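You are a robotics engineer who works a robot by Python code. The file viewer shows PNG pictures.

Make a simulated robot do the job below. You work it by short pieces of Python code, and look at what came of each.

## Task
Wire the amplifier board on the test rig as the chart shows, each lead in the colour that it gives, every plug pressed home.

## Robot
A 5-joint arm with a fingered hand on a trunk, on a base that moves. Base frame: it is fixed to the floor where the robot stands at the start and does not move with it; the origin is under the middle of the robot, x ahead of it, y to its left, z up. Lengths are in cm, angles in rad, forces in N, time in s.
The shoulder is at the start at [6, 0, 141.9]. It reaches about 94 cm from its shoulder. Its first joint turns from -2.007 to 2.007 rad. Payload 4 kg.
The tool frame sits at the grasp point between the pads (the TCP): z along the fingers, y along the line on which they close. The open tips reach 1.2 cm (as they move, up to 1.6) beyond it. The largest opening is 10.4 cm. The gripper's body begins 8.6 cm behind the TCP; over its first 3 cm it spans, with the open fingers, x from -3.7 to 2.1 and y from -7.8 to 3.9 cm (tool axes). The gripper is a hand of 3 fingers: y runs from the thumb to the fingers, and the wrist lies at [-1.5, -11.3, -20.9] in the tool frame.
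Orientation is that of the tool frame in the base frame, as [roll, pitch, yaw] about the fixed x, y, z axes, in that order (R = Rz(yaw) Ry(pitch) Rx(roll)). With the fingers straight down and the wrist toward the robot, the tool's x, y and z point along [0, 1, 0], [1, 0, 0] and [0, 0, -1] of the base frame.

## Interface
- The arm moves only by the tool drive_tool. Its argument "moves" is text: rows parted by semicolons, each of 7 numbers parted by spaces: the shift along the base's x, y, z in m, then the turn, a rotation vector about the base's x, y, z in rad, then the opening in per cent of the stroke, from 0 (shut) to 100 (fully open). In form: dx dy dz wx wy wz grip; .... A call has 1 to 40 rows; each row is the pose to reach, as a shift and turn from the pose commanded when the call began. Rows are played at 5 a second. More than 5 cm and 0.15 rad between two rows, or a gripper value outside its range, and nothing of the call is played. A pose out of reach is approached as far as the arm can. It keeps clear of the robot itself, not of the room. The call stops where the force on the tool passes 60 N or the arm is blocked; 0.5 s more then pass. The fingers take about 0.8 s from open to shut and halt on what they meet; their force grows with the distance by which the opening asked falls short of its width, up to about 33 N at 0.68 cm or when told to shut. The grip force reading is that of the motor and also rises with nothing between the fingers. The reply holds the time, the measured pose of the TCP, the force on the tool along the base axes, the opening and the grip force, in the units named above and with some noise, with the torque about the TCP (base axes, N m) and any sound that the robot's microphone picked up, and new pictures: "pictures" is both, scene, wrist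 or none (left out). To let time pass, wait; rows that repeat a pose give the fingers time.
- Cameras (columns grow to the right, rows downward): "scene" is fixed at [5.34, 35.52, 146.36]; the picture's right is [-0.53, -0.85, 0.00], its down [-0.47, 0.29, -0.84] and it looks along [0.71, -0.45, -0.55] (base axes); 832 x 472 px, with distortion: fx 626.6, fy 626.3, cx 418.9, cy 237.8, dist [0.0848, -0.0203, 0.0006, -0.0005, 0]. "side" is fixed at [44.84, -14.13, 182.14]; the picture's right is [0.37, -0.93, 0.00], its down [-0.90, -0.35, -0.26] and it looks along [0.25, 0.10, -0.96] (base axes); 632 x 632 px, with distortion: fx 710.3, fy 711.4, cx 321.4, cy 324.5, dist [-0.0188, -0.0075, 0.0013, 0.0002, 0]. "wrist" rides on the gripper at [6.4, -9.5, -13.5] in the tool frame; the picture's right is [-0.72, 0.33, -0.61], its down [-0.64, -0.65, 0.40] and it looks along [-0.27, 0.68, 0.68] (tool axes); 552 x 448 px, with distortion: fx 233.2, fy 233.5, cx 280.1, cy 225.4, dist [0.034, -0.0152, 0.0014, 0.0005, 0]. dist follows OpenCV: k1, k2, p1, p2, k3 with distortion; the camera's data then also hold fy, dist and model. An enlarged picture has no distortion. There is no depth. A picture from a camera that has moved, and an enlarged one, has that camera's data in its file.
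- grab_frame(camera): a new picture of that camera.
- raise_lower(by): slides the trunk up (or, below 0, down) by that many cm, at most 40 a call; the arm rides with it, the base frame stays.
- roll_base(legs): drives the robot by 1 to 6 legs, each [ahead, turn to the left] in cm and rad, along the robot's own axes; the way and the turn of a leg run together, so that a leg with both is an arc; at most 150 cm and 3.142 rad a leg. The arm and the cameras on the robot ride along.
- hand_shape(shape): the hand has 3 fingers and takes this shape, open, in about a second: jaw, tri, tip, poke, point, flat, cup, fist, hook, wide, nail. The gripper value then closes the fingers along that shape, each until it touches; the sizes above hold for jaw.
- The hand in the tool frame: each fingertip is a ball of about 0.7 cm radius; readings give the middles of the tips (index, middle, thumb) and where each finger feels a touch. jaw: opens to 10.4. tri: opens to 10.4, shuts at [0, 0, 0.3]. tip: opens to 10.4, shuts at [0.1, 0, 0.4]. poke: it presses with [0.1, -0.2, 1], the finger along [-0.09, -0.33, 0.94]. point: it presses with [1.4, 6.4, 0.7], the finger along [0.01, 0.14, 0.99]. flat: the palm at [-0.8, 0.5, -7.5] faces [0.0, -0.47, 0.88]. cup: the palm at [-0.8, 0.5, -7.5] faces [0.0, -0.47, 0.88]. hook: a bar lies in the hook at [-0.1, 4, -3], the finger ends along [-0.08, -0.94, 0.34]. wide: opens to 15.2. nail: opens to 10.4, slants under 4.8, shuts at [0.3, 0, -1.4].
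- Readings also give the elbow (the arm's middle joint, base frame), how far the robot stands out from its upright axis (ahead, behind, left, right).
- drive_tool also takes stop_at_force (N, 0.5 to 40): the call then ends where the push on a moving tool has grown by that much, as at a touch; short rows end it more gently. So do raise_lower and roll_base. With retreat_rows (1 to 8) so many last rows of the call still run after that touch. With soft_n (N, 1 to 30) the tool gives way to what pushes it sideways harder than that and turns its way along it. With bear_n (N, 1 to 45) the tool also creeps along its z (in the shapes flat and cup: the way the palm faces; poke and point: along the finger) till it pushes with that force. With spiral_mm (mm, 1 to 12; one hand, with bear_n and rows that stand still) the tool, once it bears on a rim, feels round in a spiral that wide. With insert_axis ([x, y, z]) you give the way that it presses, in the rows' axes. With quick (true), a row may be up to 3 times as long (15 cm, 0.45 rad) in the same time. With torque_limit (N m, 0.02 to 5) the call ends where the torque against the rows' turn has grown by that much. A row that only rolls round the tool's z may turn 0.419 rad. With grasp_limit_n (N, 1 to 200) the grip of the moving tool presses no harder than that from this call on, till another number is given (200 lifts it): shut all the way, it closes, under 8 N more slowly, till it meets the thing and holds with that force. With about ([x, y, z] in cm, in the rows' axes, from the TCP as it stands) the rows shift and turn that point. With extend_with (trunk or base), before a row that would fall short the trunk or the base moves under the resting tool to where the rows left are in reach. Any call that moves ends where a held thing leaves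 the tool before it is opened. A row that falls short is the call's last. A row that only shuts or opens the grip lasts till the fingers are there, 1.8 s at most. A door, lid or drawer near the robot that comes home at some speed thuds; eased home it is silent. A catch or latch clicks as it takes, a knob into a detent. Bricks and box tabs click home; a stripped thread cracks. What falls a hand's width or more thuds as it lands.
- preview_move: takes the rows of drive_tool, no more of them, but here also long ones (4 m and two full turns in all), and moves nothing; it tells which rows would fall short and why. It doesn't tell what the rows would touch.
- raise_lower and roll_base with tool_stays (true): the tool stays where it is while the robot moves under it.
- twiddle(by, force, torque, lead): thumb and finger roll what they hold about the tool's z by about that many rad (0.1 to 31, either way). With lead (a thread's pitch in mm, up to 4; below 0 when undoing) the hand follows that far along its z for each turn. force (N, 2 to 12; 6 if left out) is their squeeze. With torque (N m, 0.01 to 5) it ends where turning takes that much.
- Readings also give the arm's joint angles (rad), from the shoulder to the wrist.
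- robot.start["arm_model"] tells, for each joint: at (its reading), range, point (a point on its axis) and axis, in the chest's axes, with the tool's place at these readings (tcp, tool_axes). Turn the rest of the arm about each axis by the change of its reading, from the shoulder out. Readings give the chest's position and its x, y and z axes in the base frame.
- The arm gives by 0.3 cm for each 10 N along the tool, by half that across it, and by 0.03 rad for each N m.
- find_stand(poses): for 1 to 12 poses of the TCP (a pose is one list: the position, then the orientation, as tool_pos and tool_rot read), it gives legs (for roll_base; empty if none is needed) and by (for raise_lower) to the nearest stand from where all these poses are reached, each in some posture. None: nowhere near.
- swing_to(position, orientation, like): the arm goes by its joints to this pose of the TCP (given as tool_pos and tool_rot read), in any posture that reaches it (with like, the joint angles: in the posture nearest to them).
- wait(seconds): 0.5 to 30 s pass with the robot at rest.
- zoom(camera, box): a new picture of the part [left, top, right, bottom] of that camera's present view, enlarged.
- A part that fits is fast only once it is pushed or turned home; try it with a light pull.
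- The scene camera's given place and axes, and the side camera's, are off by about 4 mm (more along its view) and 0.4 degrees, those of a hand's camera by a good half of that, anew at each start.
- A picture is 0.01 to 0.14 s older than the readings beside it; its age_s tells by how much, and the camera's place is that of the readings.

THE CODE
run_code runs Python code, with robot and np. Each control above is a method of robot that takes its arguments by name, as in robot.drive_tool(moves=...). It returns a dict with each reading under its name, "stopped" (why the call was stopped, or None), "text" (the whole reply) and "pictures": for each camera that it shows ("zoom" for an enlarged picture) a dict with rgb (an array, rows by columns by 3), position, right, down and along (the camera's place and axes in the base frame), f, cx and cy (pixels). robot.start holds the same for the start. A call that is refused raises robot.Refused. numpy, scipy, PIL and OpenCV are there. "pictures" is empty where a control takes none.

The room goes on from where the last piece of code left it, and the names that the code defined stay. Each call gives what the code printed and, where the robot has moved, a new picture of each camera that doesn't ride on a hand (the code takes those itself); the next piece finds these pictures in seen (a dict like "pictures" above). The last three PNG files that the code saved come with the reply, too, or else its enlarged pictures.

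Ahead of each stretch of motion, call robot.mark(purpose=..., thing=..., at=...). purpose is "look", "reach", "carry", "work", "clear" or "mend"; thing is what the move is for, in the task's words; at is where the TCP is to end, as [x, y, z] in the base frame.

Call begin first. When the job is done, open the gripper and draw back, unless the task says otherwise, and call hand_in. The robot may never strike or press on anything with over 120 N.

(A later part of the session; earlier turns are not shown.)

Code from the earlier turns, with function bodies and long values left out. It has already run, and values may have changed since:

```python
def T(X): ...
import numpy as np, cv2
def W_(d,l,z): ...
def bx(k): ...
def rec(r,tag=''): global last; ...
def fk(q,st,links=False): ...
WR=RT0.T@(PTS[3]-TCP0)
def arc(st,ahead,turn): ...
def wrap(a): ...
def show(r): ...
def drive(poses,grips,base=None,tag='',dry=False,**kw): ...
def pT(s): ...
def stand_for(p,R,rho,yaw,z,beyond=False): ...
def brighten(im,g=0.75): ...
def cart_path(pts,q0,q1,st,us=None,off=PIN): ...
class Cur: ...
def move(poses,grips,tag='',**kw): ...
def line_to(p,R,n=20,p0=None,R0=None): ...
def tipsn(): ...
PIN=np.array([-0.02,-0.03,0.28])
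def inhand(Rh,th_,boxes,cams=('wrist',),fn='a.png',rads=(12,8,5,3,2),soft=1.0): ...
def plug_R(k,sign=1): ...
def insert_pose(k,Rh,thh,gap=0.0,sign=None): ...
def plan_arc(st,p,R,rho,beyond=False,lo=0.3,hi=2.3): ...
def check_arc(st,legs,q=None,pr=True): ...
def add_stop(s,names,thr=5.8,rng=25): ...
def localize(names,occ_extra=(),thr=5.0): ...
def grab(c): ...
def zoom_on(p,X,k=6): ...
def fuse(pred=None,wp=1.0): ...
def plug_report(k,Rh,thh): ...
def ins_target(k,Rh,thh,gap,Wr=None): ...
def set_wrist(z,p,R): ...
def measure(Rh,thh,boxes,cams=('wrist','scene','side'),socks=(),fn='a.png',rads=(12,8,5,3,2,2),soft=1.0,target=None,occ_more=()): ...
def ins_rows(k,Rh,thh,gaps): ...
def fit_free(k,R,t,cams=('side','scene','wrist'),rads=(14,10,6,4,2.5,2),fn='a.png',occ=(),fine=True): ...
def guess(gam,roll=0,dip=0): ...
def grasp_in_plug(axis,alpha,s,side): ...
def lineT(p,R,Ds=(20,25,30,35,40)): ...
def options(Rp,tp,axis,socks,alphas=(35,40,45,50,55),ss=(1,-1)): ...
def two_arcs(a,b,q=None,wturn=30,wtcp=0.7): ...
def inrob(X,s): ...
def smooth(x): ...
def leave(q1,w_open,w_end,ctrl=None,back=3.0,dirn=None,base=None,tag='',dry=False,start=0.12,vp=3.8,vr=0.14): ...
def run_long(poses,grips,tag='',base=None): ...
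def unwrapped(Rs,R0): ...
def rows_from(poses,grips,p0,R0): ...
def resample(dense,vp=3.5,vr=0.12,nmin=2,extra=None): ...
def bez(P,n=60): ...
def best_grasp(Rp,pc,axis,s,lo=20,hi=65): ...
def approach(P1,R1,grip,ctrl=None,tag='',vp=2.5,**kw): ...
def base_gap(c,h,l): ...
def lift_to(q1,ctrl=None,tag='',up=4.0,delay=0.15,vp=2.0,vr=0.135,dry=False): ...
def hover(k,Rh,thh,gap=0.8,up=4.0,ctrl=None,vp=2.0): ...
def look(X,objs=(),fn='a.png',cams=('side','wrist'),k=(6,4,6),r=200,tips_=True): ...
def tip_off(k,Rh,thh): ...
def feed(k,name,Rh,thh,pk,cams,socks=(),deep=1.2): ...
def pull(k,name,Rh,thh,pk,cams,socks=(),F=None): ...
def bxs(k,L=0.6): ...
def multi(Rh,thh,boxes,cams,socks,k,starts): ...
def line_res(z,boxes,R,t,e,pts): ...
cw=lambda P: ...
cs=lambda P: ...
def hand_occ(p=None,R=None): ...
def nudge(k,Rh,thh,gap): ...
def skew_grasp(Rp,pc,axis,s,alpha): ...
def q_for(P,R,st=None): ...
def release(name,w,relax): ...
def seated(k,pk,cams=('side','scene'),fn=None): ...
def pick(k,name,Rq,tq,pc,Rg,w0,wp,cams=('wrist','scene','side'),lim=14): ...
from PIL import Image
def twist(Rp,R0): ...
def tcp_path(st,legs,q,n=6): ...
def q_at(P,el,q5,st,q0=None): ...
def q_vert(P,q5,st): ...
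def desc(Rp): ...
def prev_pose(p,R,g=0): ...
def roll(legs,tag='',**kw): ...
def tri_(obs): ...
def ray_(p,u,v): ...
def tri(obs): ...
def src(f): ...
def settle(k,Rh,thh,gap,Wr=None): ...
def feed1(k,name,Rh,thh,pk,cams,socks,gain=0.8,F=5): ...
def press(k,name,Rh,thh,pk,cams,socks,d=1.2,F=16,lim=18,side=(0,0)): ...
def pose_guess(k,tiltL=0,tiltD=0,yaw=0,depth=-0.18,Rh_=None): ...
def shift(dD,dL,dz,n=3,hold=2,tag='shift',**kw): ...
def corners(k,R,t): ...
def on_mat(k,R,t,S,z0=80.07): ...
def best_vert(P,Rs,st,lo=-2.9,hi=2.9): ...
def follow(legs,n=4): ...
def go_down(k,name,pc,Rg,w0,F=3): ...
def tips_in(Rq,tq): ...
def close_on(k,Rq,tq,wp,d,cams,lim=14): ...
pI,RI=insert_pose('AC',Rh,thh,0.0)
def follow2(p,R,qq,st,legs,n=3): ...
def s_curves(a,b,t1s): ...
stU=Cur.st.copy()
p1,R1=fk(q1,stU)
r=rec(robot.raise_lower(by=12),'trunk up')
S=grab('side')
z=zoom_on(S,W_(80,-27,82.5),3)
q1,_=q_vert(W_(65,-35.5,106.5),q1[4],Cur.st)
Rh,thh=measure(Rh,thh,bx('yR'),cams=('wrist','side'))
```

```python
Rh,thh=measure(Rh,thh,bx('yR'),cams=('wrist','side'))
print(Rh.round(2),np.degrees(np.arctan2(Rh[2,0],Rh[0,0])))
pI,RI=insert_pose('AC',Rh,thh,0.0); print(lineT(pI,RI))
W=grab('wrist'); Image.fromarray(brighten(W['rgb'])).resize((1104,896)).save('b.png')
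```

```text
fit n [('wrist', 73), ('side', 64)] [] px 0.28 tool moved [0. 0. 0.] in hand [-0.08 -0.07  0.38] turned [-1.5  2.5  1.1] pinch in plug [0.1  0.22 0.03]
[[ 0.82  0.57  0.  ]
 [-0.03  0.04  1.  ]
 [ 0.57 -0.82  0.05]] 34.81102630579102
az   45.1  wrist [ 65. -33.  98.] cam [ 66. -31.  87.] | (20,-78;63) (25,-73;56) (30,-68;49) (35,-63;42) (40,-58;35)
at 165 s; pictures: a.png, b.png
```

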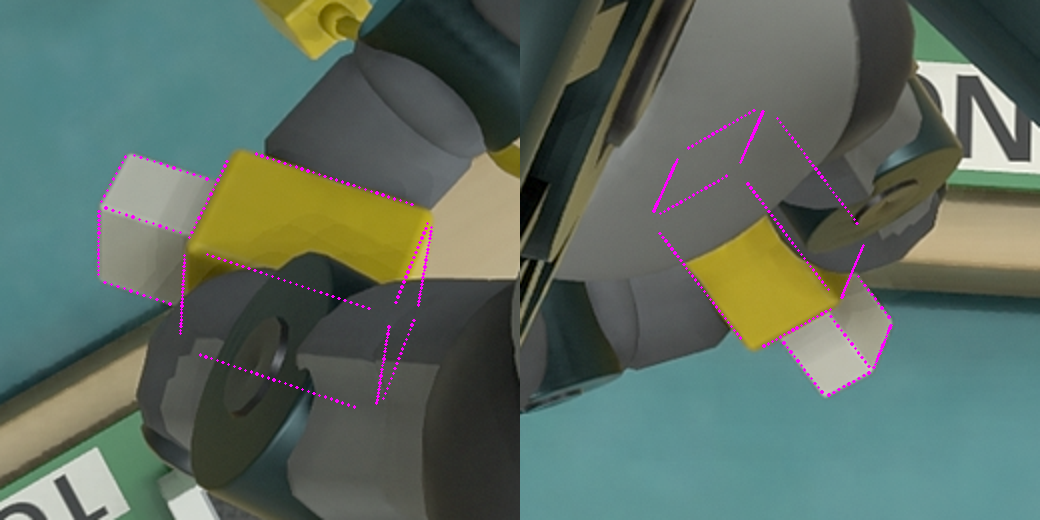

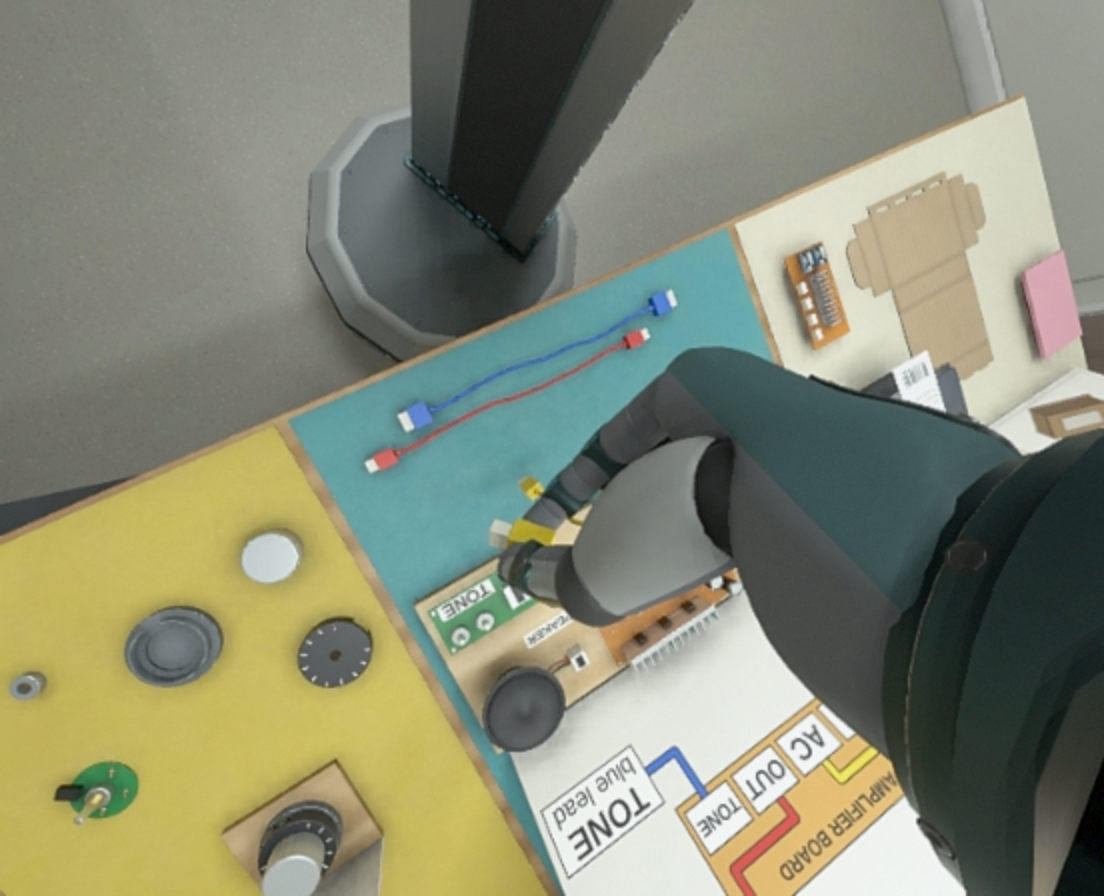

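```python
def glide(q1,ctrl,tag,vp=2.0,grip=0,**kw):
    P_=Cur.p+Cur.R@PIN; p1,R1=fk(q1,Cur.st)
    dense,qs=cart_path(bez([P_]+list(ctrl)+[p1+R1@PIN]),Cur.q.copy(),q1,Cur.st,smooth(np.linspace(0,1,60)))
    dense[0]=(Cur.p,Cur.R); poses,us=resample(dense,vp,0.135)
    return move(poses,grip,tag,**kw)
q1,_=q_vert(W_(67,-33.5,97),Cur.q[4],Cur.st); p1,R1=fk(q1,Cur.st)
robot.mark(purpose='carry',thing='yellow lead',at=p1.round(1).tolist())
glide(q1,[W_(62.5,-39,104),W_(63,-38.5,99)],'lay yL',vp=1.5,grasp_limit_n=24)
Rh,thh=measure(Rh,thh,bx('yR'),cams=('wrist','side'))
print(np.degrees(np.arctan2(Rh[2,0],Rh[0,0])))
W=grab('wrist'); Image.fromarray(brighten(W['rgb'])).resize((1104,896)).save('b.png')
```

```text
t 167.4 stopped None TCP(D,L,z) [ 67.08 -33.43  97.17] F [ 0.7 -0.5 -0.2] tq [-0.02, -0.01, 0.03] w 0.88 gf 24.1 q [-0.747  0.745  2.176  0.218 -2.351] stand [ 28.6  -12.7  132.07] -61.03
    fingertips: [[0.07, 0.92, 0.31], [-0.77, -0.11, -5.96], [-0.08, -1.12, 0.26]]
    touch: [[0.09, 0.53, 0.25], -, [0.08, -0.58, 0.2]]
    joints allow a turn about the tool's z of: [0.0, 0.0]
    off aim [ 0.08 -0.09 -0.06] [-0.05 -0.07 -0.05]
   fit n [('wrist', 84), ('side', 70)] [] px 0.32 tool moved [-0.04  0.04 -0.01] in hand [-0.16 -0.08  0.37] turned [-1.3 -1.1 -8.1] pinch in plug [0.07 0.16 0.04]
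36.31750573731408
at 168 s; pictures: scene, side, a.png, b.png
```

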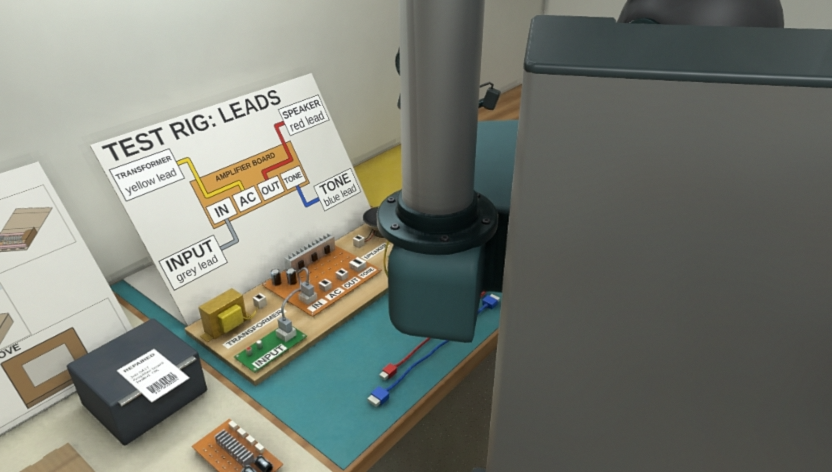

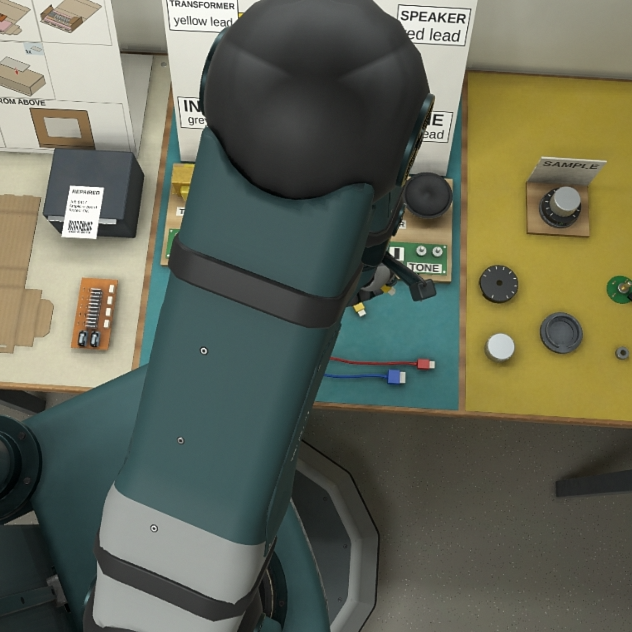

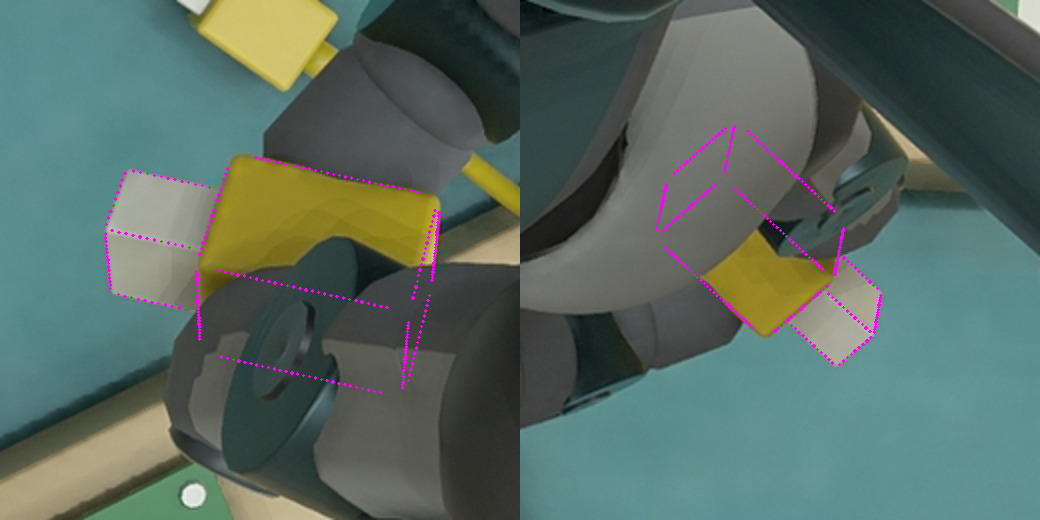

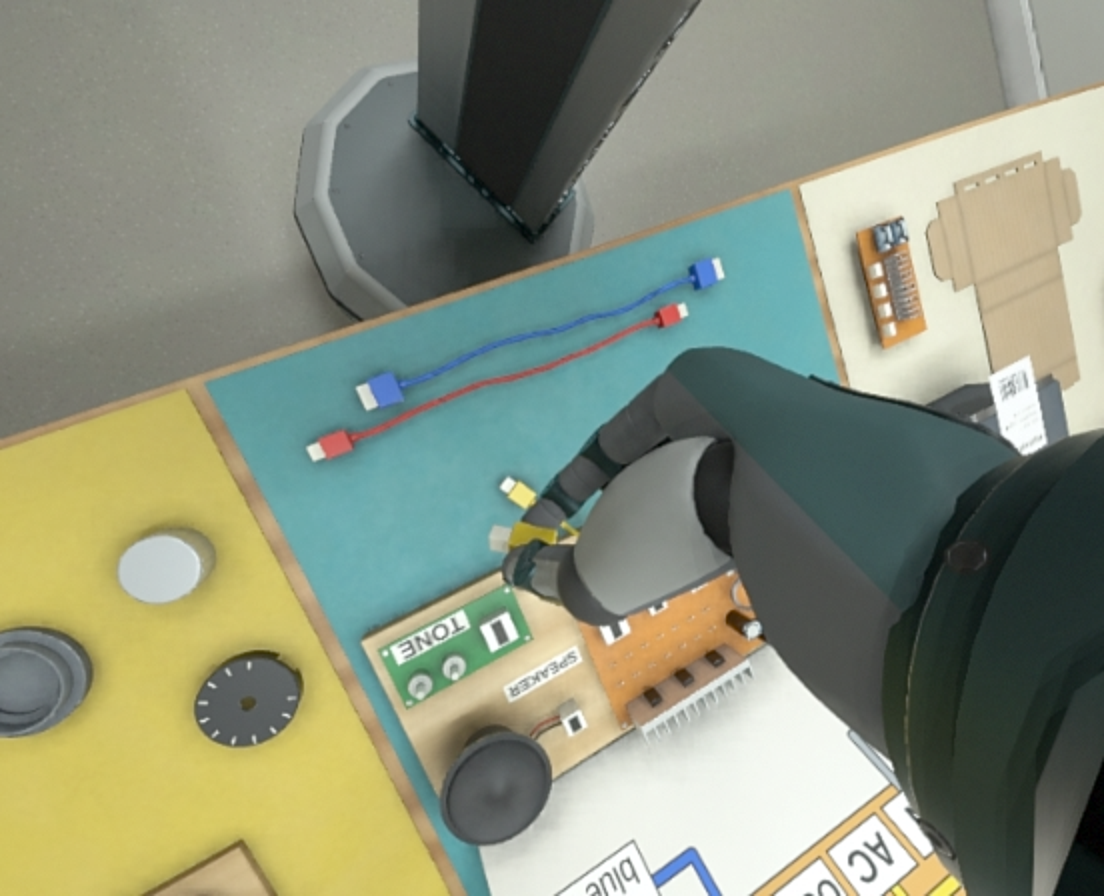

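```python
Rh,thh=measure(Rh,thh,bx('yR'),cams=('wrist','side'))
print(Rh.round(2),np.degrees(np.arctan2(Rh[2,0],Rh[0,0])))
for k in ('AC','TR'):
    pI,RI=insert_pose(k,Rh,thh,0.0); print(k,lineT(pI,RI))
print([(Rh.T@(np.array(f,float)-thh)).round(2) for f in last['fingertips'][::2]])
```

```text
fit n [('wrist', 85), ('side', 70)] [] px 0.33 tool moved [-0.01 -0.   -0.  ] in hand [-0.16 -0.09  0.37] turned [-0.1  0.1 -0.2] pinch in plug [0.07 0.15 0.05]
[[ 0.8   0.58  0.14]
 [-0.13 -0.07  0.99]
 [ 0.59 -0.81  0.02]] 36.260043876247884
AC az   41.6  wrist [ 64. -33.  97.] cam [ 65. -30.  86.] | (20,-71;58) (25,-67;52) (30,-63;45) (35,-58;38) (40,-54;32)
TR az   41.6  wrist [ 69. -23.  97.] cam [ 70. -20.  86.] | (20,-67;65) (25,-62;59) (30,-58;52) (35,-53;45) (40,-49;38)
[array([0.02, 0.11, 1.03]), array([ 0.13,  0.2 , -1.01])]
at 168 s; pictures: a.png
```

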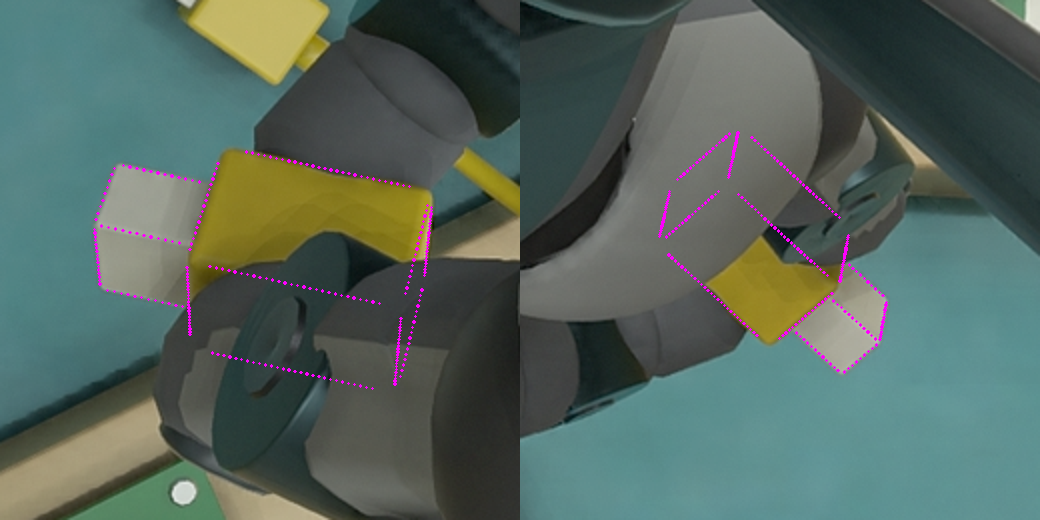

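```python
b=(Cur.p.copy(),Cur.R.copy()); r=drive([b]*3,0,b,'ease',grasp_limit_n=14); fuse()
Rh,thh=measure(Rh,thh,bx('yR'),cams=('wrist','side'),soft=2)
print(Rh.round(2),np.degrees(np.arctan2(Rh[2,0],Rh[0,0])))
pI,RI=insert_pose('AC',Rh,thh,0.0); print(lineT(pI,RI))
for rho,yaw in ((34,92),(34,96),(37,94)):
    s3=stand_for(pI,RI,rho,np.radians(yaw),Cur.st[2]); print(rho,yaw,pT(s3),q_for(pI,RI,s3))
    for legs in s_curves(Cur.st,s3,(-0.5,-0.6,-0.7,-0.8)):
        F=follow2(Cur.p,Cur.R,Cur.q,Cur.st,legs,5); print('   ',np.round(legs,2).tolist(),'q0 min',F[:,0].min().round(2),'q2 max',F[:,2].max().round(2),'e',F[:,5].max().round(2),np.round(check_arc(Cur.st,legs,None,False)[1],1))
```

```text
t 168.9 stopped None TCP(D,L,z) [ 67.03 -33.41  97.19] F [-0.3  0.3 -0.4] tq [0.01, 0.03, -0.04] w 0.86 gf 14.2 q [-0.747  0.744  2.176  0.216 -2.351] stand [ 28.45 -12.7  132.05] -60.98
    mean force: [-0.08, 0.0, -0.12]
    fingertips: [[0.18, 0.99, 0.31], [-0.77, -0.11, -5.96], [0.21, -1.07, 0.14]]
    touch: [[0.2, 0.46, 0.29], -, [0.18, -0.55, 0.38]]
    joints allow a turn about the tool's z of: [0.0, 0.0]
   fit n [('wrist', 46), ('side', 36)] [] px 0.68 tool moved [-0.06  0.03 -0.02] in hand [-0.11  0.24  0.67] turned [-18.1 -11.5 -13.5] pinch in plug [-0.12  0.57  0.  ]
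[[ 0.64  0.67  0.39]
 [-0.08 -0.44  0.89]
 [ 0.77 -0.6  -0.22]] 50.38183444833316
az   25.5  wrist [ 64. -27. 101.] cam [ 64. -24.  90.] | (20,-48;48) (25,-45;43) (30,-43;37) (35,-41;32) (40,-38;26)
34 92 [ 30.54 -36.06 131.97 -66.5 ] [-1.609  1.316  1.927 -1.076 -0.874]
    [[-55.58, -0.5], [78.73, 0.4]] q0 min -1.5 q2 max 2.22 e 0.05 [12.1 11.7 41.4]
    [[-31.48, -0.6], [54.92, 0.5]] q0 min -1.5 q2 max 2.22 e 0.0 [15.4 11.7 41.4]
    [[-7.09, -0.7], [30.81, 0.6]] q0 min -1.5 q2 max 2.22 e 0.0 [22.4  9.8 41.4]
    [[17.61, -0.8], [6.41, 0.7]] q0 min -1.95 q2 max 2.24 e 0.14 [22.4  5.6 41.4]
34 96 [ 30.93 -35.91 131.97 -70.5 ] [-1.678  1.316  1.927 -1.076 -0.874]
    [[-17.55, -0.5], [40.76, 0.33]] q0 min -1.57 q2 max 2.22 e 0.0 [22.4 10.7 42.6]
    [[-3.47, -0.6], [26.92, 0.43]] q0 min -1.57 q2 max 2.22 e 0.0 [22.4 10.7 42.6]
    [[10.76, -0.7], [12.93, 0.53]] q0 min -1.75 q2 max 2.22 e 0.0 [22.4  7.  42.6]
    [[25.15, -0.8], [-1.2, 0.63]] q0 min -1.95 q2 max 2.37 e 2.15 [20.1  4.9 42.1]
37 94 [ 28.03 -37.27 131.97 -68.5 ] [-1.643  1.32   1.84  -0.992 -0.875]
    [[-76.0, -0.5], [99.62, 0.37]] q0 min -1.54 q2 max 2.12 e 16.79 [15.8 13.9 40.7]
    [[-57.8, -0.6], [81.79, 0.47]] q0 min -1.54 q2 max 2.12 e 0.15 [ 9.7 13.9 40.7]
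    [[-39.32, -0.7], [63.68, 0.57]] q0 min -1.54 q2 max 2.12 e 0.0 [10.8 13.9 40.7]
    [[-20.55, -0.8], [45.29, 0.67]] q0 min -1.54 q2 max 2.12 e 0.0 [20.9  9.6 40.7]
at 169 s; pictures: scene, side, a.png
```

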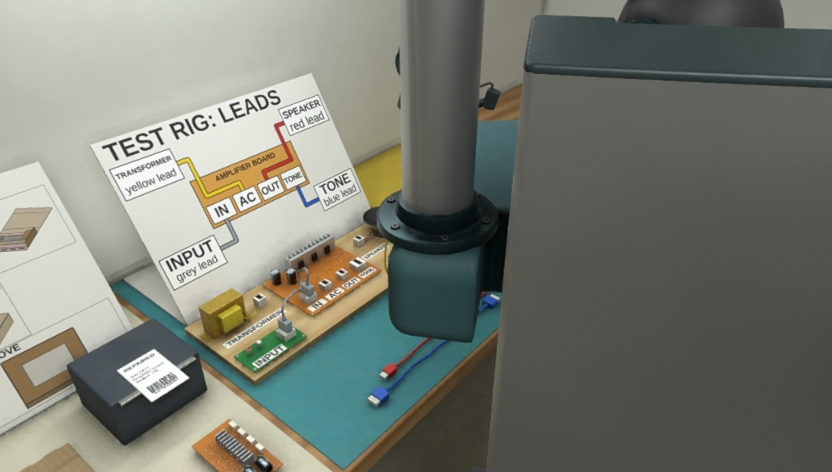

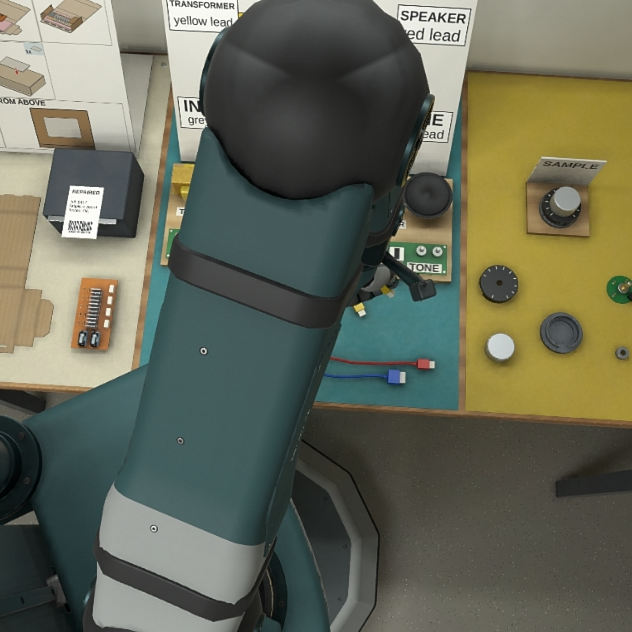

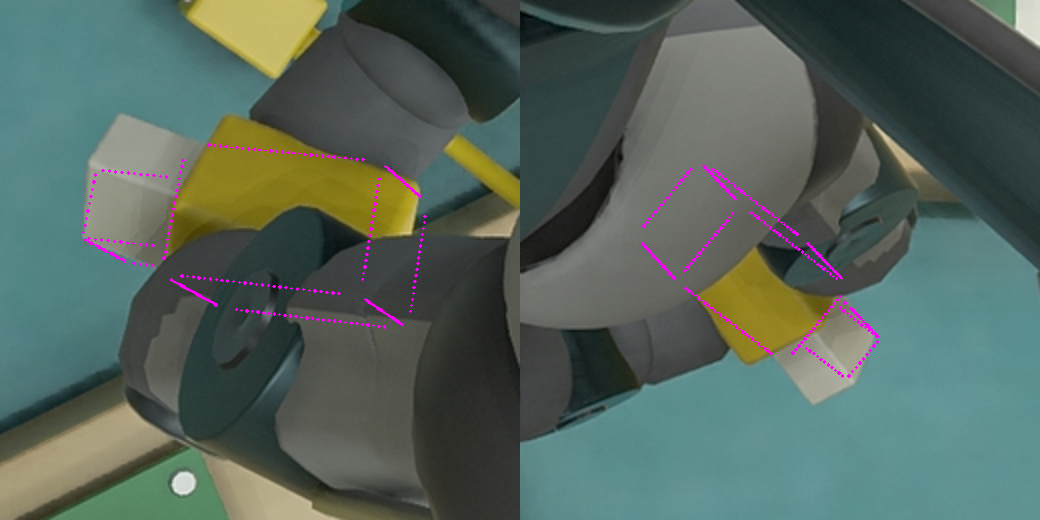

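```python
def hand_guess(al,axis=2,s=1,off=(0.1,0.2)):
    a=np.radians(al); x=np.array([s*np.cos(a),0,np.sin(a)]); up=np.array([s*np.sin(a),0,-np.cos(a)])
    R=np.stack([x,up,np.cross(x,up)],1) if axis==2 else np.stack([x,np.cross(up,x),up],1)
    c=np.array(last['fingertips'],float)[[0,2]].mean(0)
    return R,c-off[0]*x-off[1]*up
Rh,thh=hand_guess(35)
for i in range(2): Rh,thh=measure(Rh,thh,bx('yR'),cams=('wrist','side'))
print(Rh.round(2),np.degrees(np.arctan2(Rh[2,0],Rh[0,0])))
pI,RI=insert_pose('AC',Rh,thh,0.0); print(lineT(pI,RI))
for rho,yaw in ((32,92),(32,96),(34,94)):
    s3=stand_for(pI,RI,rho,np.radians(yaw),Cur.st[2]); print(rho,yaw,pT(s3),q_for(pI,RI,s3))
    for legs in s_curves(Cur.st,s3,(-0.5,-0.55,-0.6,-0.65)):
        F=follow2(Cur.p,Cur.R,Cur.q,Cur.st,legs,5); print('   ',np.round(legs,2).tolist(),'q0 min',F[:,0].min().round(2),'q2 max',F[:,2].max().round(2),'e',F[:,5].max().round(2),np.round(check_arc(Cur.st,legs,None,False)[1],1))
```

```text
fit n [('wrist', 73), ('side', 65)] [] px 0.26 tool moved [0.02 0.05 0.  ] in hand [ 0.02 -0.05  0.43] turned [2.6 0.9 2.7] pinch in plug [0.03 0.27 0.03]
   fit n [('wrist', 73), ('side', 65)] [] px 0.25 tool moved [0. 0. 0.] in hand [ 0.02 -0.04  0.44] turned [ 0.1 -0.1  0.2] pinch in plug [0.03 0.27 0.03]
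[[ 0.83  0.56 -0.05]
 [ 0.01  0.07  1.  ]
 [ 0.56 -0.83  0.05]] 34.23762988830939
az   45.7  wrist [ 65. -33.  98.] cam [ 66. -31.  87.] | (20,-79;64) (25,-74;57) (30,-69;50) (35,-64;43) (40,-59;35)
32 92 [ 38.27 -51.69 131.98 -46.25] [-1.609  1.41   1.9   -1.264 -1.192]
    [[43.29, -0.5], [-2.69, 0.76]] q0 min -1.95 q2 max 2.4 e 10.35 [ 2.3  0.6 20.9]
    [[35.47, -0.55], [5.39, 0.81]] q0 min -1.95 q2 max 2.37 e 4.16 [ 4.4  2.7 20.9]
    [[27.6, -0.6], [13.52, 0.86]] q0 min -1.95 q2 max 2.33 e 0.22 [ 4.4  4.4 20.9]
    [[19.68, -0.65], [21.71, 0.91]] q0 min -1.94 q2 max 2.28 e 0.0 [ 4.4  5.8 20.9]
32 96 [ 38.58 -51.41 131.98 -50.25] [-1.679  1.41   1.9   -1.264 -1.192]
    [[40.06, -0.5], [0.41, 0.69]] q0 min -1.95 q2 max 2.39 e 7.19 [ 4.8  1.4 22.1]
    [[29.29, -0.55], [11.41, 0.74]] q0 min -1.95 q2 max 2.35 e 0.22 [ 4.8  4.1 22.1]
    [[18.45, -0.6], [22.48, 0.79]] q0 min -1.86 q2 max 2.28 e 0.0 [ 4.8  6.3 22.1]
    [[7.56, -0.65], [33.61, 0.84]] q0 min -1.71 q2 max 2.22 e 0.0 [ 4.8  6.5 22.1]
34 94 [ 37.02 -52.98 131.98 -48.25] [-1.644  1.408  1.846 -1.207 -1.193]
    [[58.56, -0.5], [-17.27, 0.72]] q0 min -1.95 q2 max 2.43 e 25.33 [-12.8  -3.3  14.8]
    [[49.34, -0.55], [-7.76, 0.77]] q0 min -1.95 q2 max 2.41 e 17.76 [-3.7 -0.4 20.1]
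    [[40.05, -0.6], [1.81, 0.82]] q0 min -1.95 q2 max 2.37 e 10.16 [ 3.7  1.9 20.1]
    [[30.71, -0.65], [11.45, 0.87]] q0 min -1.95 q2 max 2.33 e 2.57 [ 3.7  3.9 20.1]
at 169 s; pictures: a.png
```

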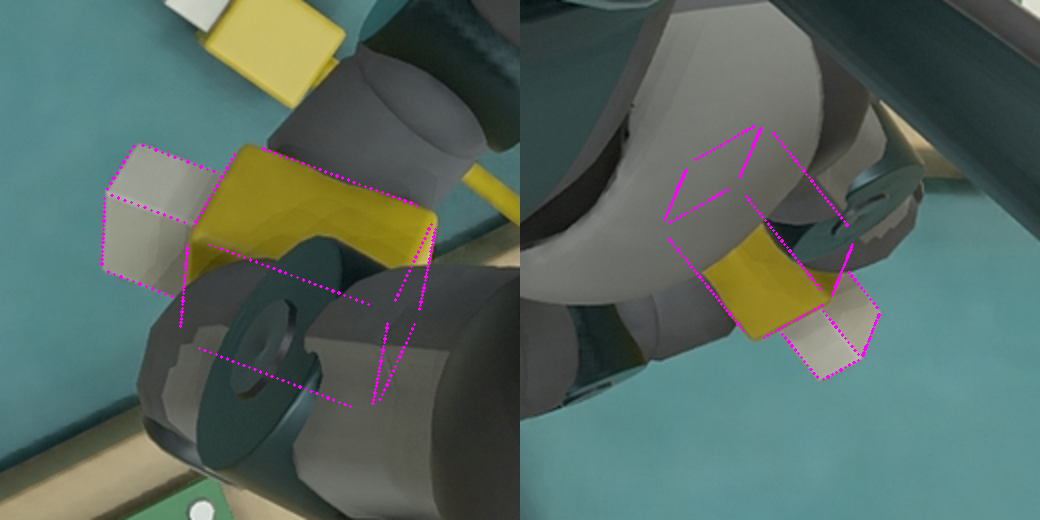

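```python
s3=stand_for(pI,RI,32,np.radians(95),Cur.st[2]); s3[:2]+=W_(0,1.4,0)[:2]
legs=s_curves(Cur.st,s3,(-0.66,))[0]; print(np.round(legs,2)); check_arc(Cur.st,legs)
F=follow2(Cur.p,Cur.R,Cur.q,Cur.st,legs,5); print(F[:,0].min(),F[:,5].max())
assert F[:,0].min()>-1.76 and F[:,5].max()<0.05 and legs[0][0]>-1
robot.mark(purpose='carry',thing='yellow lead to AC',at=Cur.p.round(1).tolist())
r=roll(legs,'to AC right',tool_stays=True)
Rh,thh=measure(Rh,thh,bx('yR'),cams=('wrist','scene','side'))
print(np.degrees(np.arctan2(Rh[2,0],Rh[0,0])))
(a,B),q,er=ins_target('AC',Rh,thh,0.7); print(T(a),q,np.degrees(T(er)).round(1))
```

```text
[[ 5.5  -0.66]
 [34.41  0.86]]
   end [ 38.5  -50.08 131.98 -49.25] clearance leg, mast-table, mast-table2 [ 6.   6.8 23.2] 
-1.6608079854862596 3.4884734868392464e-08
t 182.2 stopped None TCP(D,L,z) [ 67.05 -33.92  97.25] F [-0.7  1.   0.1] tq [0.0, 0.01, 0.0] w 0.86 gf 14.0 q [-1.665  0.724  2.246  0.171 -1.229] stand [ 38.43 -50.44 132.14] -49.98
    fingertips: [[0.12, 0.95, 0.32], [-0.77, -0.11, -5.96], [0.0, -1.15, 0.38]]
    touch: [[0.05, 0.44, 0.25], -, [-0.05, -0.63, 0.26]]
    wanted [ 38.5  -50.08 131.98 -49.25] got [ 38.38 -50.46 132.09 -49.91]
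   fit n [('wrist', 80), ('scene', 76), ('side', 66)] [] px 0.38 tool moved [-0.09  0.08 -0.07] in hand [-0.12 -0.05  0.42] turned [-0.5 -0.4 -6.5] pinch in plug [ 0.11  0.17 -0.  ]
34.72863342794426
[ 80.381 -20.903  85.402] [-1.647  1.426  1.912 -1.345 -1.109] [0.3 0.3 0.7]
at 182 s; pictures: scene, side, a.png
```

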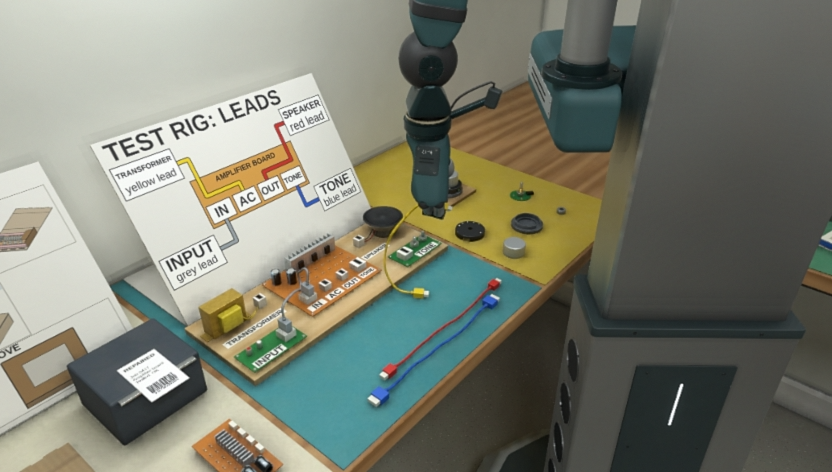

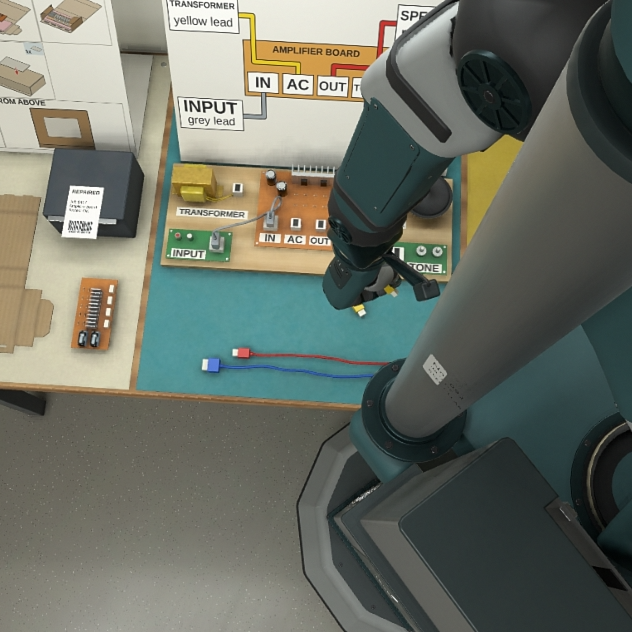

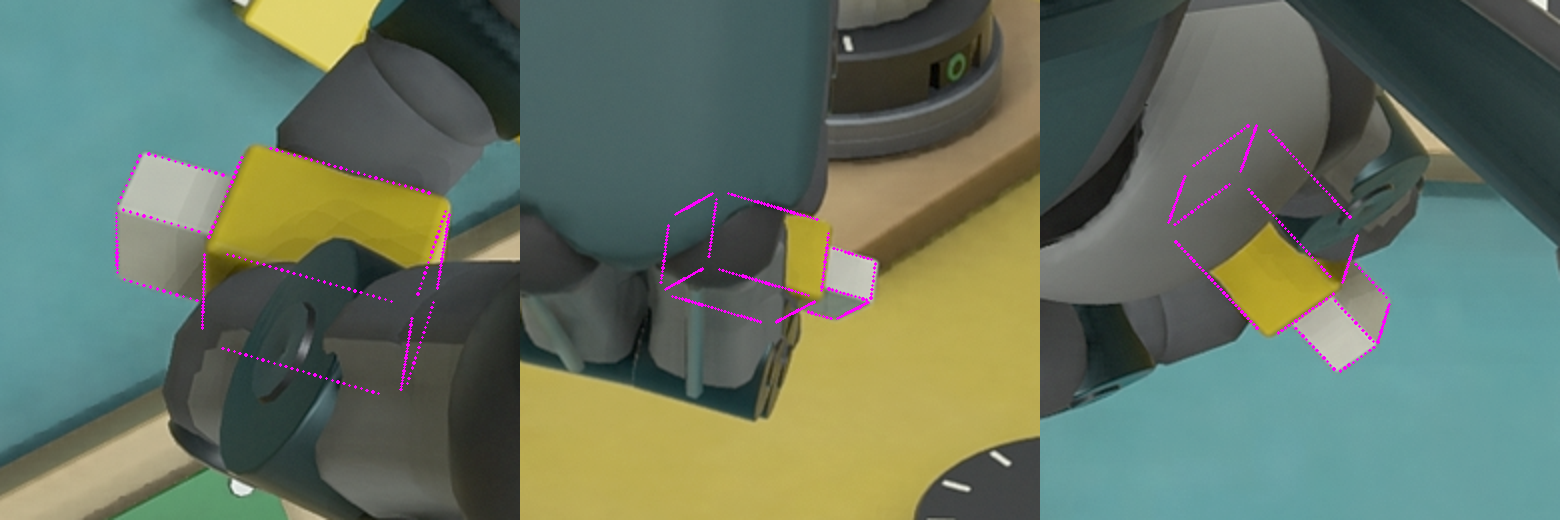

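```python
X=Cur.p+Cur.R@np.array([0,2,-2.5])
Zs=zoom_on(grab('side'),X,6); Zc=zoom_on(grab('scene'),X,6); Zw=zoom_on(grab('wrist'),X,3); set_wrist(Zw,Cur.p,Cur.R)
for n,z in (('a',Zs),('b',Zc),('c',Zw)): Image.fromarray(brighten(z['rgb'])).resize((z['rgb'].shape[1]*2,z['rgb'].shape[0]*2),Image.LANCZOS).save(n+'.png')
src(hand_occ)
```

```text
hand_occ 
 p POP_JUMP_IF_NOT_NONE16 Cur p JUMP_FORWARD1 p =>p, R POP_JUMP_IF_NOT_NONE16 Cur R JUMP_FORWARD1 R =>R last 'fingertips' [] GET_ITER x SWAP2 BLIST0 SWAP2 GET_ITER FOR_ITER24 =>x np array + NULL|self x call1 LIST_APPEND2 JUMP_BACKWARD26 END_FOR POP_TOP SWAP2 =>x UNPACK_SEQUENCE3 =>i, m =>t i 0.72 BTUPLE2 t 0.84 BTUPLE2 t BLIST0 (0, -0.25, -0.8) LIST_EXTEND1 + 0.8 BTUPLE2 t BLIST0 (0, -0.45, -1.6) LIST_EXTEND1 + 0.95 BTUPLE2 t BLIST0 (0, -0.7, -2.6) LIST_EXTEND1 + 0.9 BTUPLE2 t BLIST0 (0, -1.0, -3.7) LIST_EXTEND1 + 1.0 BTUPLE2 t BLIST0 (0, -1.3, -4.8) LIST_EXTEND1 + 1.2 BTUPLE2 i BLIST0 (0.1, 0.7, -0.7) LIST_EXTEND1 + 0.72 BTUPLE2 i BLIST0 (0.25, 1.4, -1.5) LIST_EXTEND1 + 0.85 BTUPLE2 i BLIST0 (0.4, 1.8, -2.6) LIST_EXTEND1 + 0.8 BTUPLE2 i BLIST0 (0.5, 2.2, -3.8) LIST_EXTEND1 + 0.9 BTUPLE2 BLIST11 =>L np array + NULL|self -0.9 -0.35 m 2 [] 2.6 + BLIST3 call1 =>dip np array + NULL|self BLIST0 (-0.9, 2.5, -2.3) LIST_EXTEND1 call1 =>pip L (0, 0.33, 0.66) GET_ITER u SWAP2 BLIST0 SWAP2 GET_ITER FOR_ITER14 =>u, m dip, m - u * + 0.8 BTUPLE2 LIST_APPEND2 JUMP_BACKWARD16 END_FOR POP_TOP SWAP2 =>u dip 1.0 BTUPLE2 pip 1.0 BTUPLE2 BLIST2 + (0.33, 0.66) GET_ITER u SWAP2 BLIST0 SWAP2 GET_ITER FOR_ITER14 =>u, dip pip, dip - u * + 0.8 BTUPLE2 LIST_APPEND2 JUMP_BACKWARD16 END_FOR POP_TOP SWAP2 =>u + += =>L L GET_ITER c r SWAP3 BLIST0 SWAP2 GET_ITER FOR_ITER14 UNPACK_SEQUENCE2 =>c, r p, R c @ + r BTUPLE2 LIST_APPEND2 JUMP_BACKWARD16 END_FOR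 POP_TOP SWAP3 =>r =>c RETURN_VALUE SWAP2 POP_TOP SWAP2 =>x RERAISE0 SWAP2 POP_TOP SWAP2 =>u RERAISE0 SWAP2 POP_TOP SWAP2 =>u RERAISE0 SWAP2 POP_TOP SWAP3 =>r =>c RERAISE0
at 182 s; pictures: a.png, b.png, c.png
```

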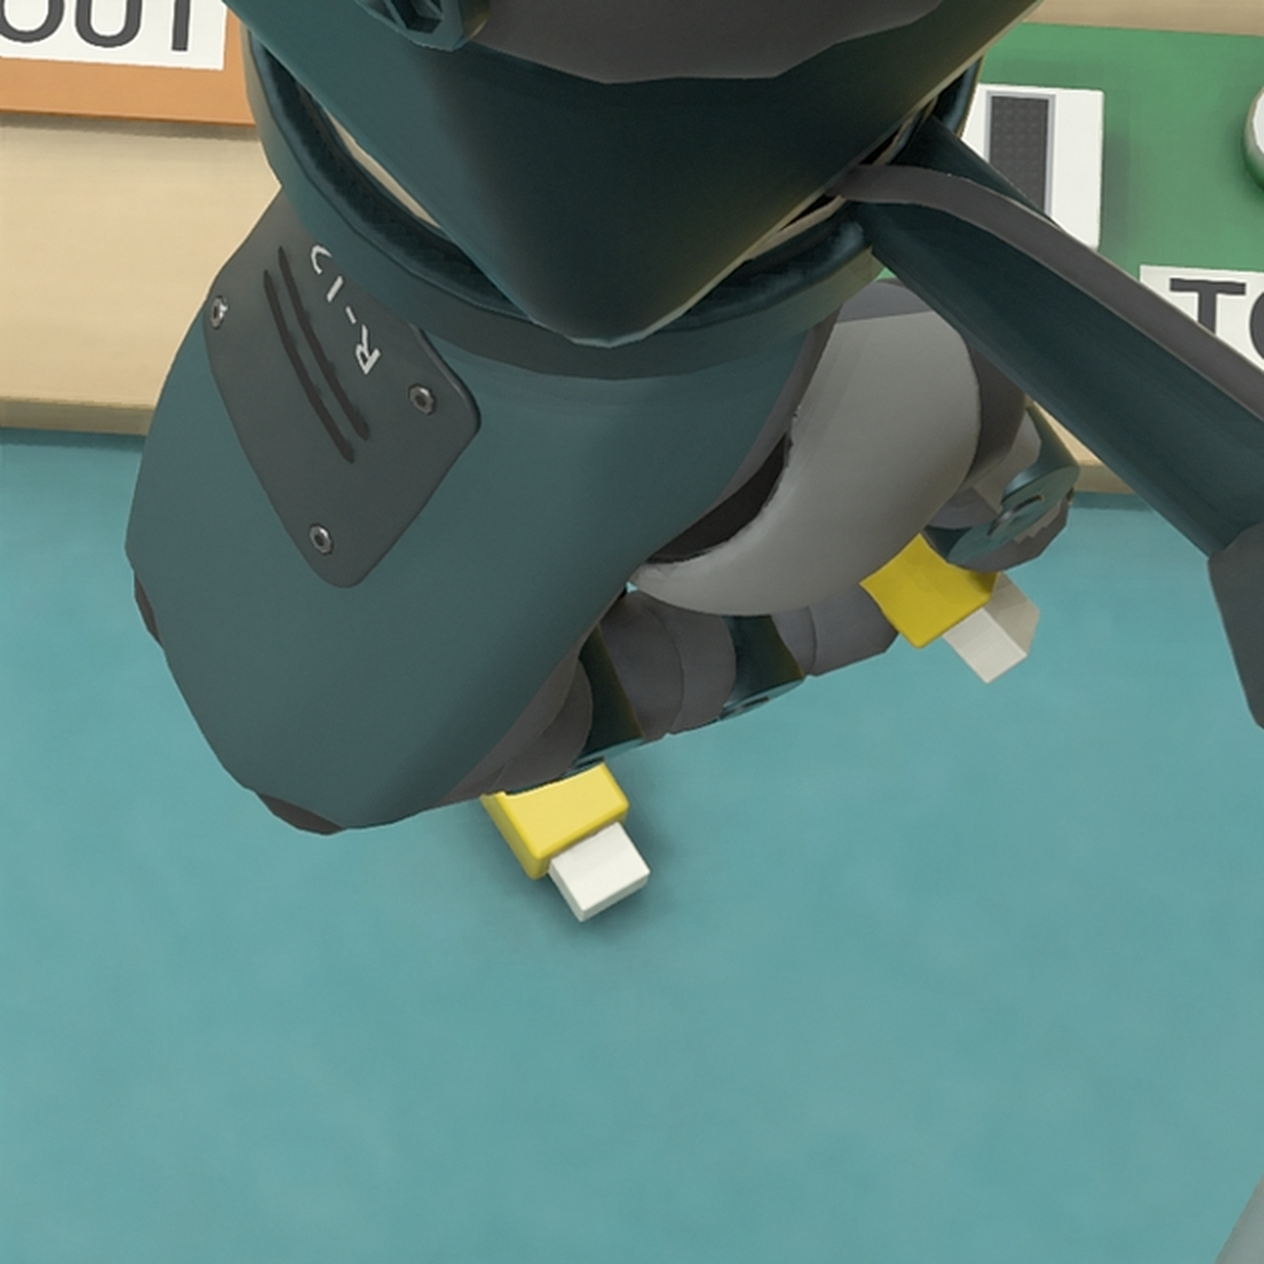

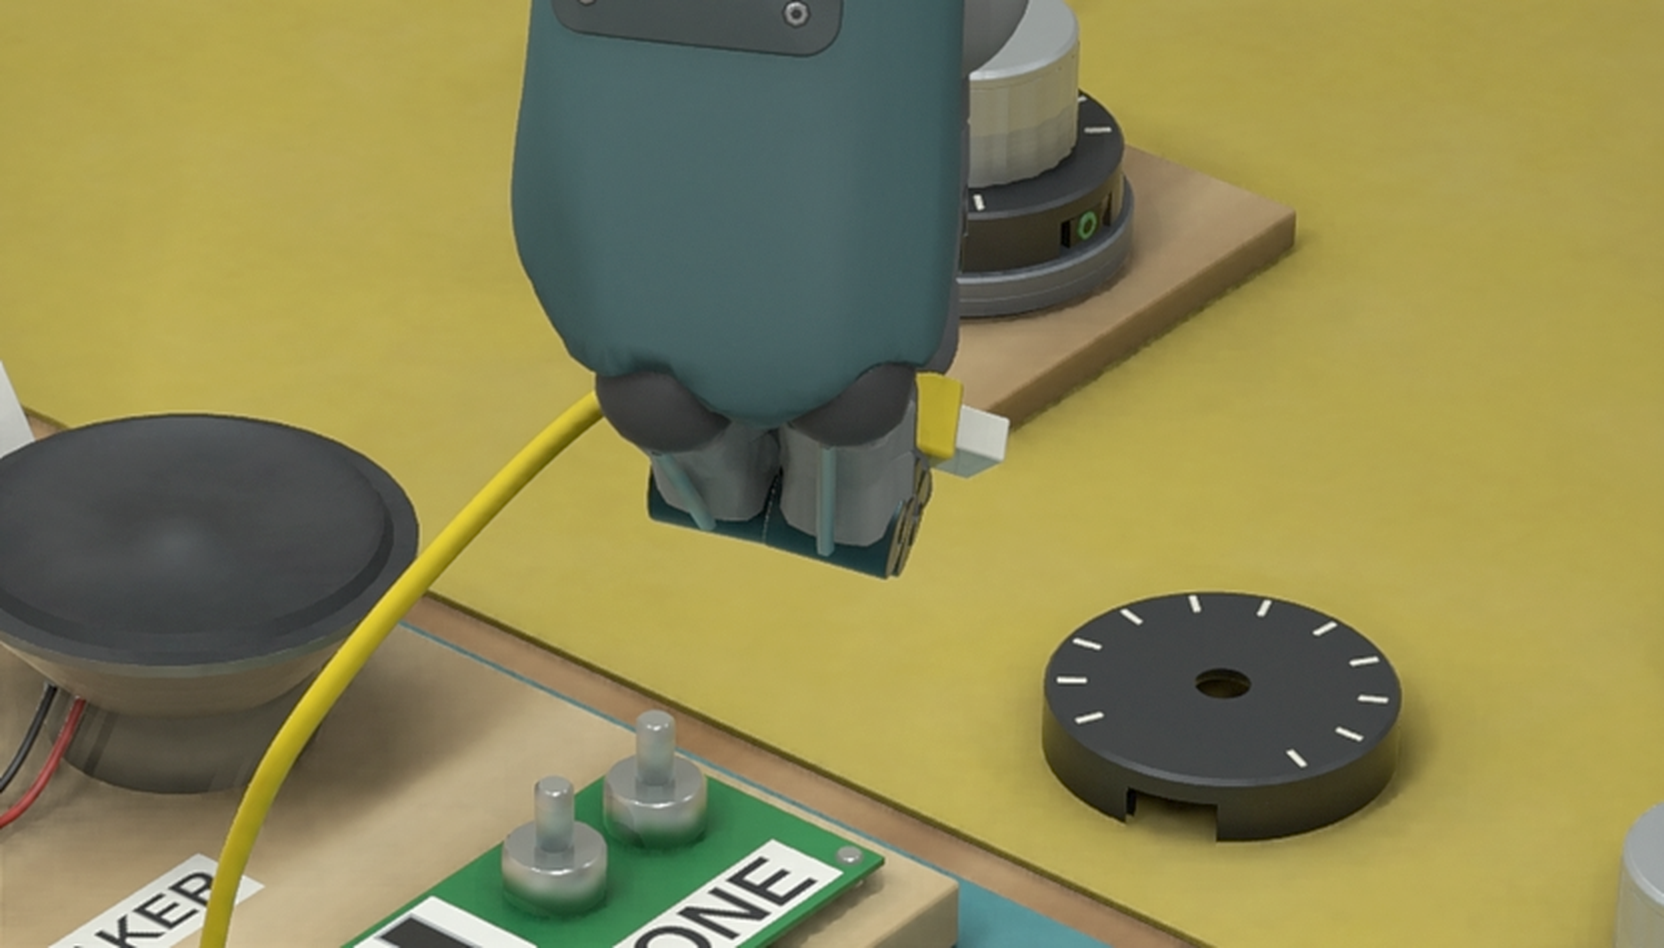

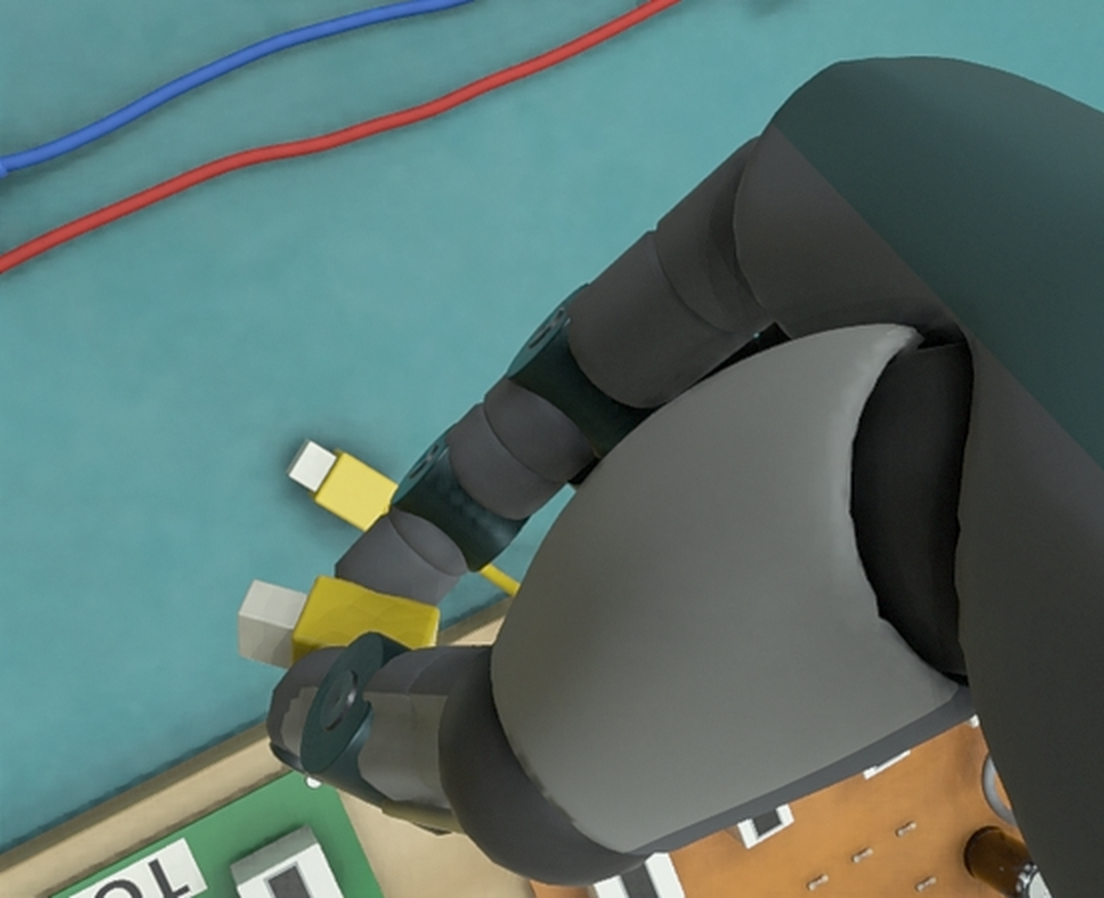

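```python
def tl(X): return (Cur.R.T@(X-Cur.p)).round(2)
print('DIP',tl(tri([(Zs,747/2,705/2),(Zc,922/2,485/2),(Zw,430/2,460/2)])))
print('PIP',tl(tri([(Zs,590/2,760/2),(Zc,907/2,530/2),(Zw,548/2,328/2)])))
print('thumb IP',tl(tri([(Zs,1020/2,512/2),(Zw,343/2,697/2)])))
X=W_(85,-8,84)
Zs2=zoom_on(grab('side'),X,6); Zc2=zoom_on(grab('scene'),X,6)
for n,z in (('a',Zs2),('b',Zc2)): Image.fromarray(z['rgb']).resize((z['rgb'].shape[1]*2,z['rgb'].shape[0]*2),Image.LANCZOS).save(n+'.png')
```

```text
DIP [ 1.04  1.43 -1.63]
PIP [ 1.17  2.66 -3.26]
thumb IP [-0.3  -0.49  1.35]
at 182 s; pictures: a.png, b.png
```

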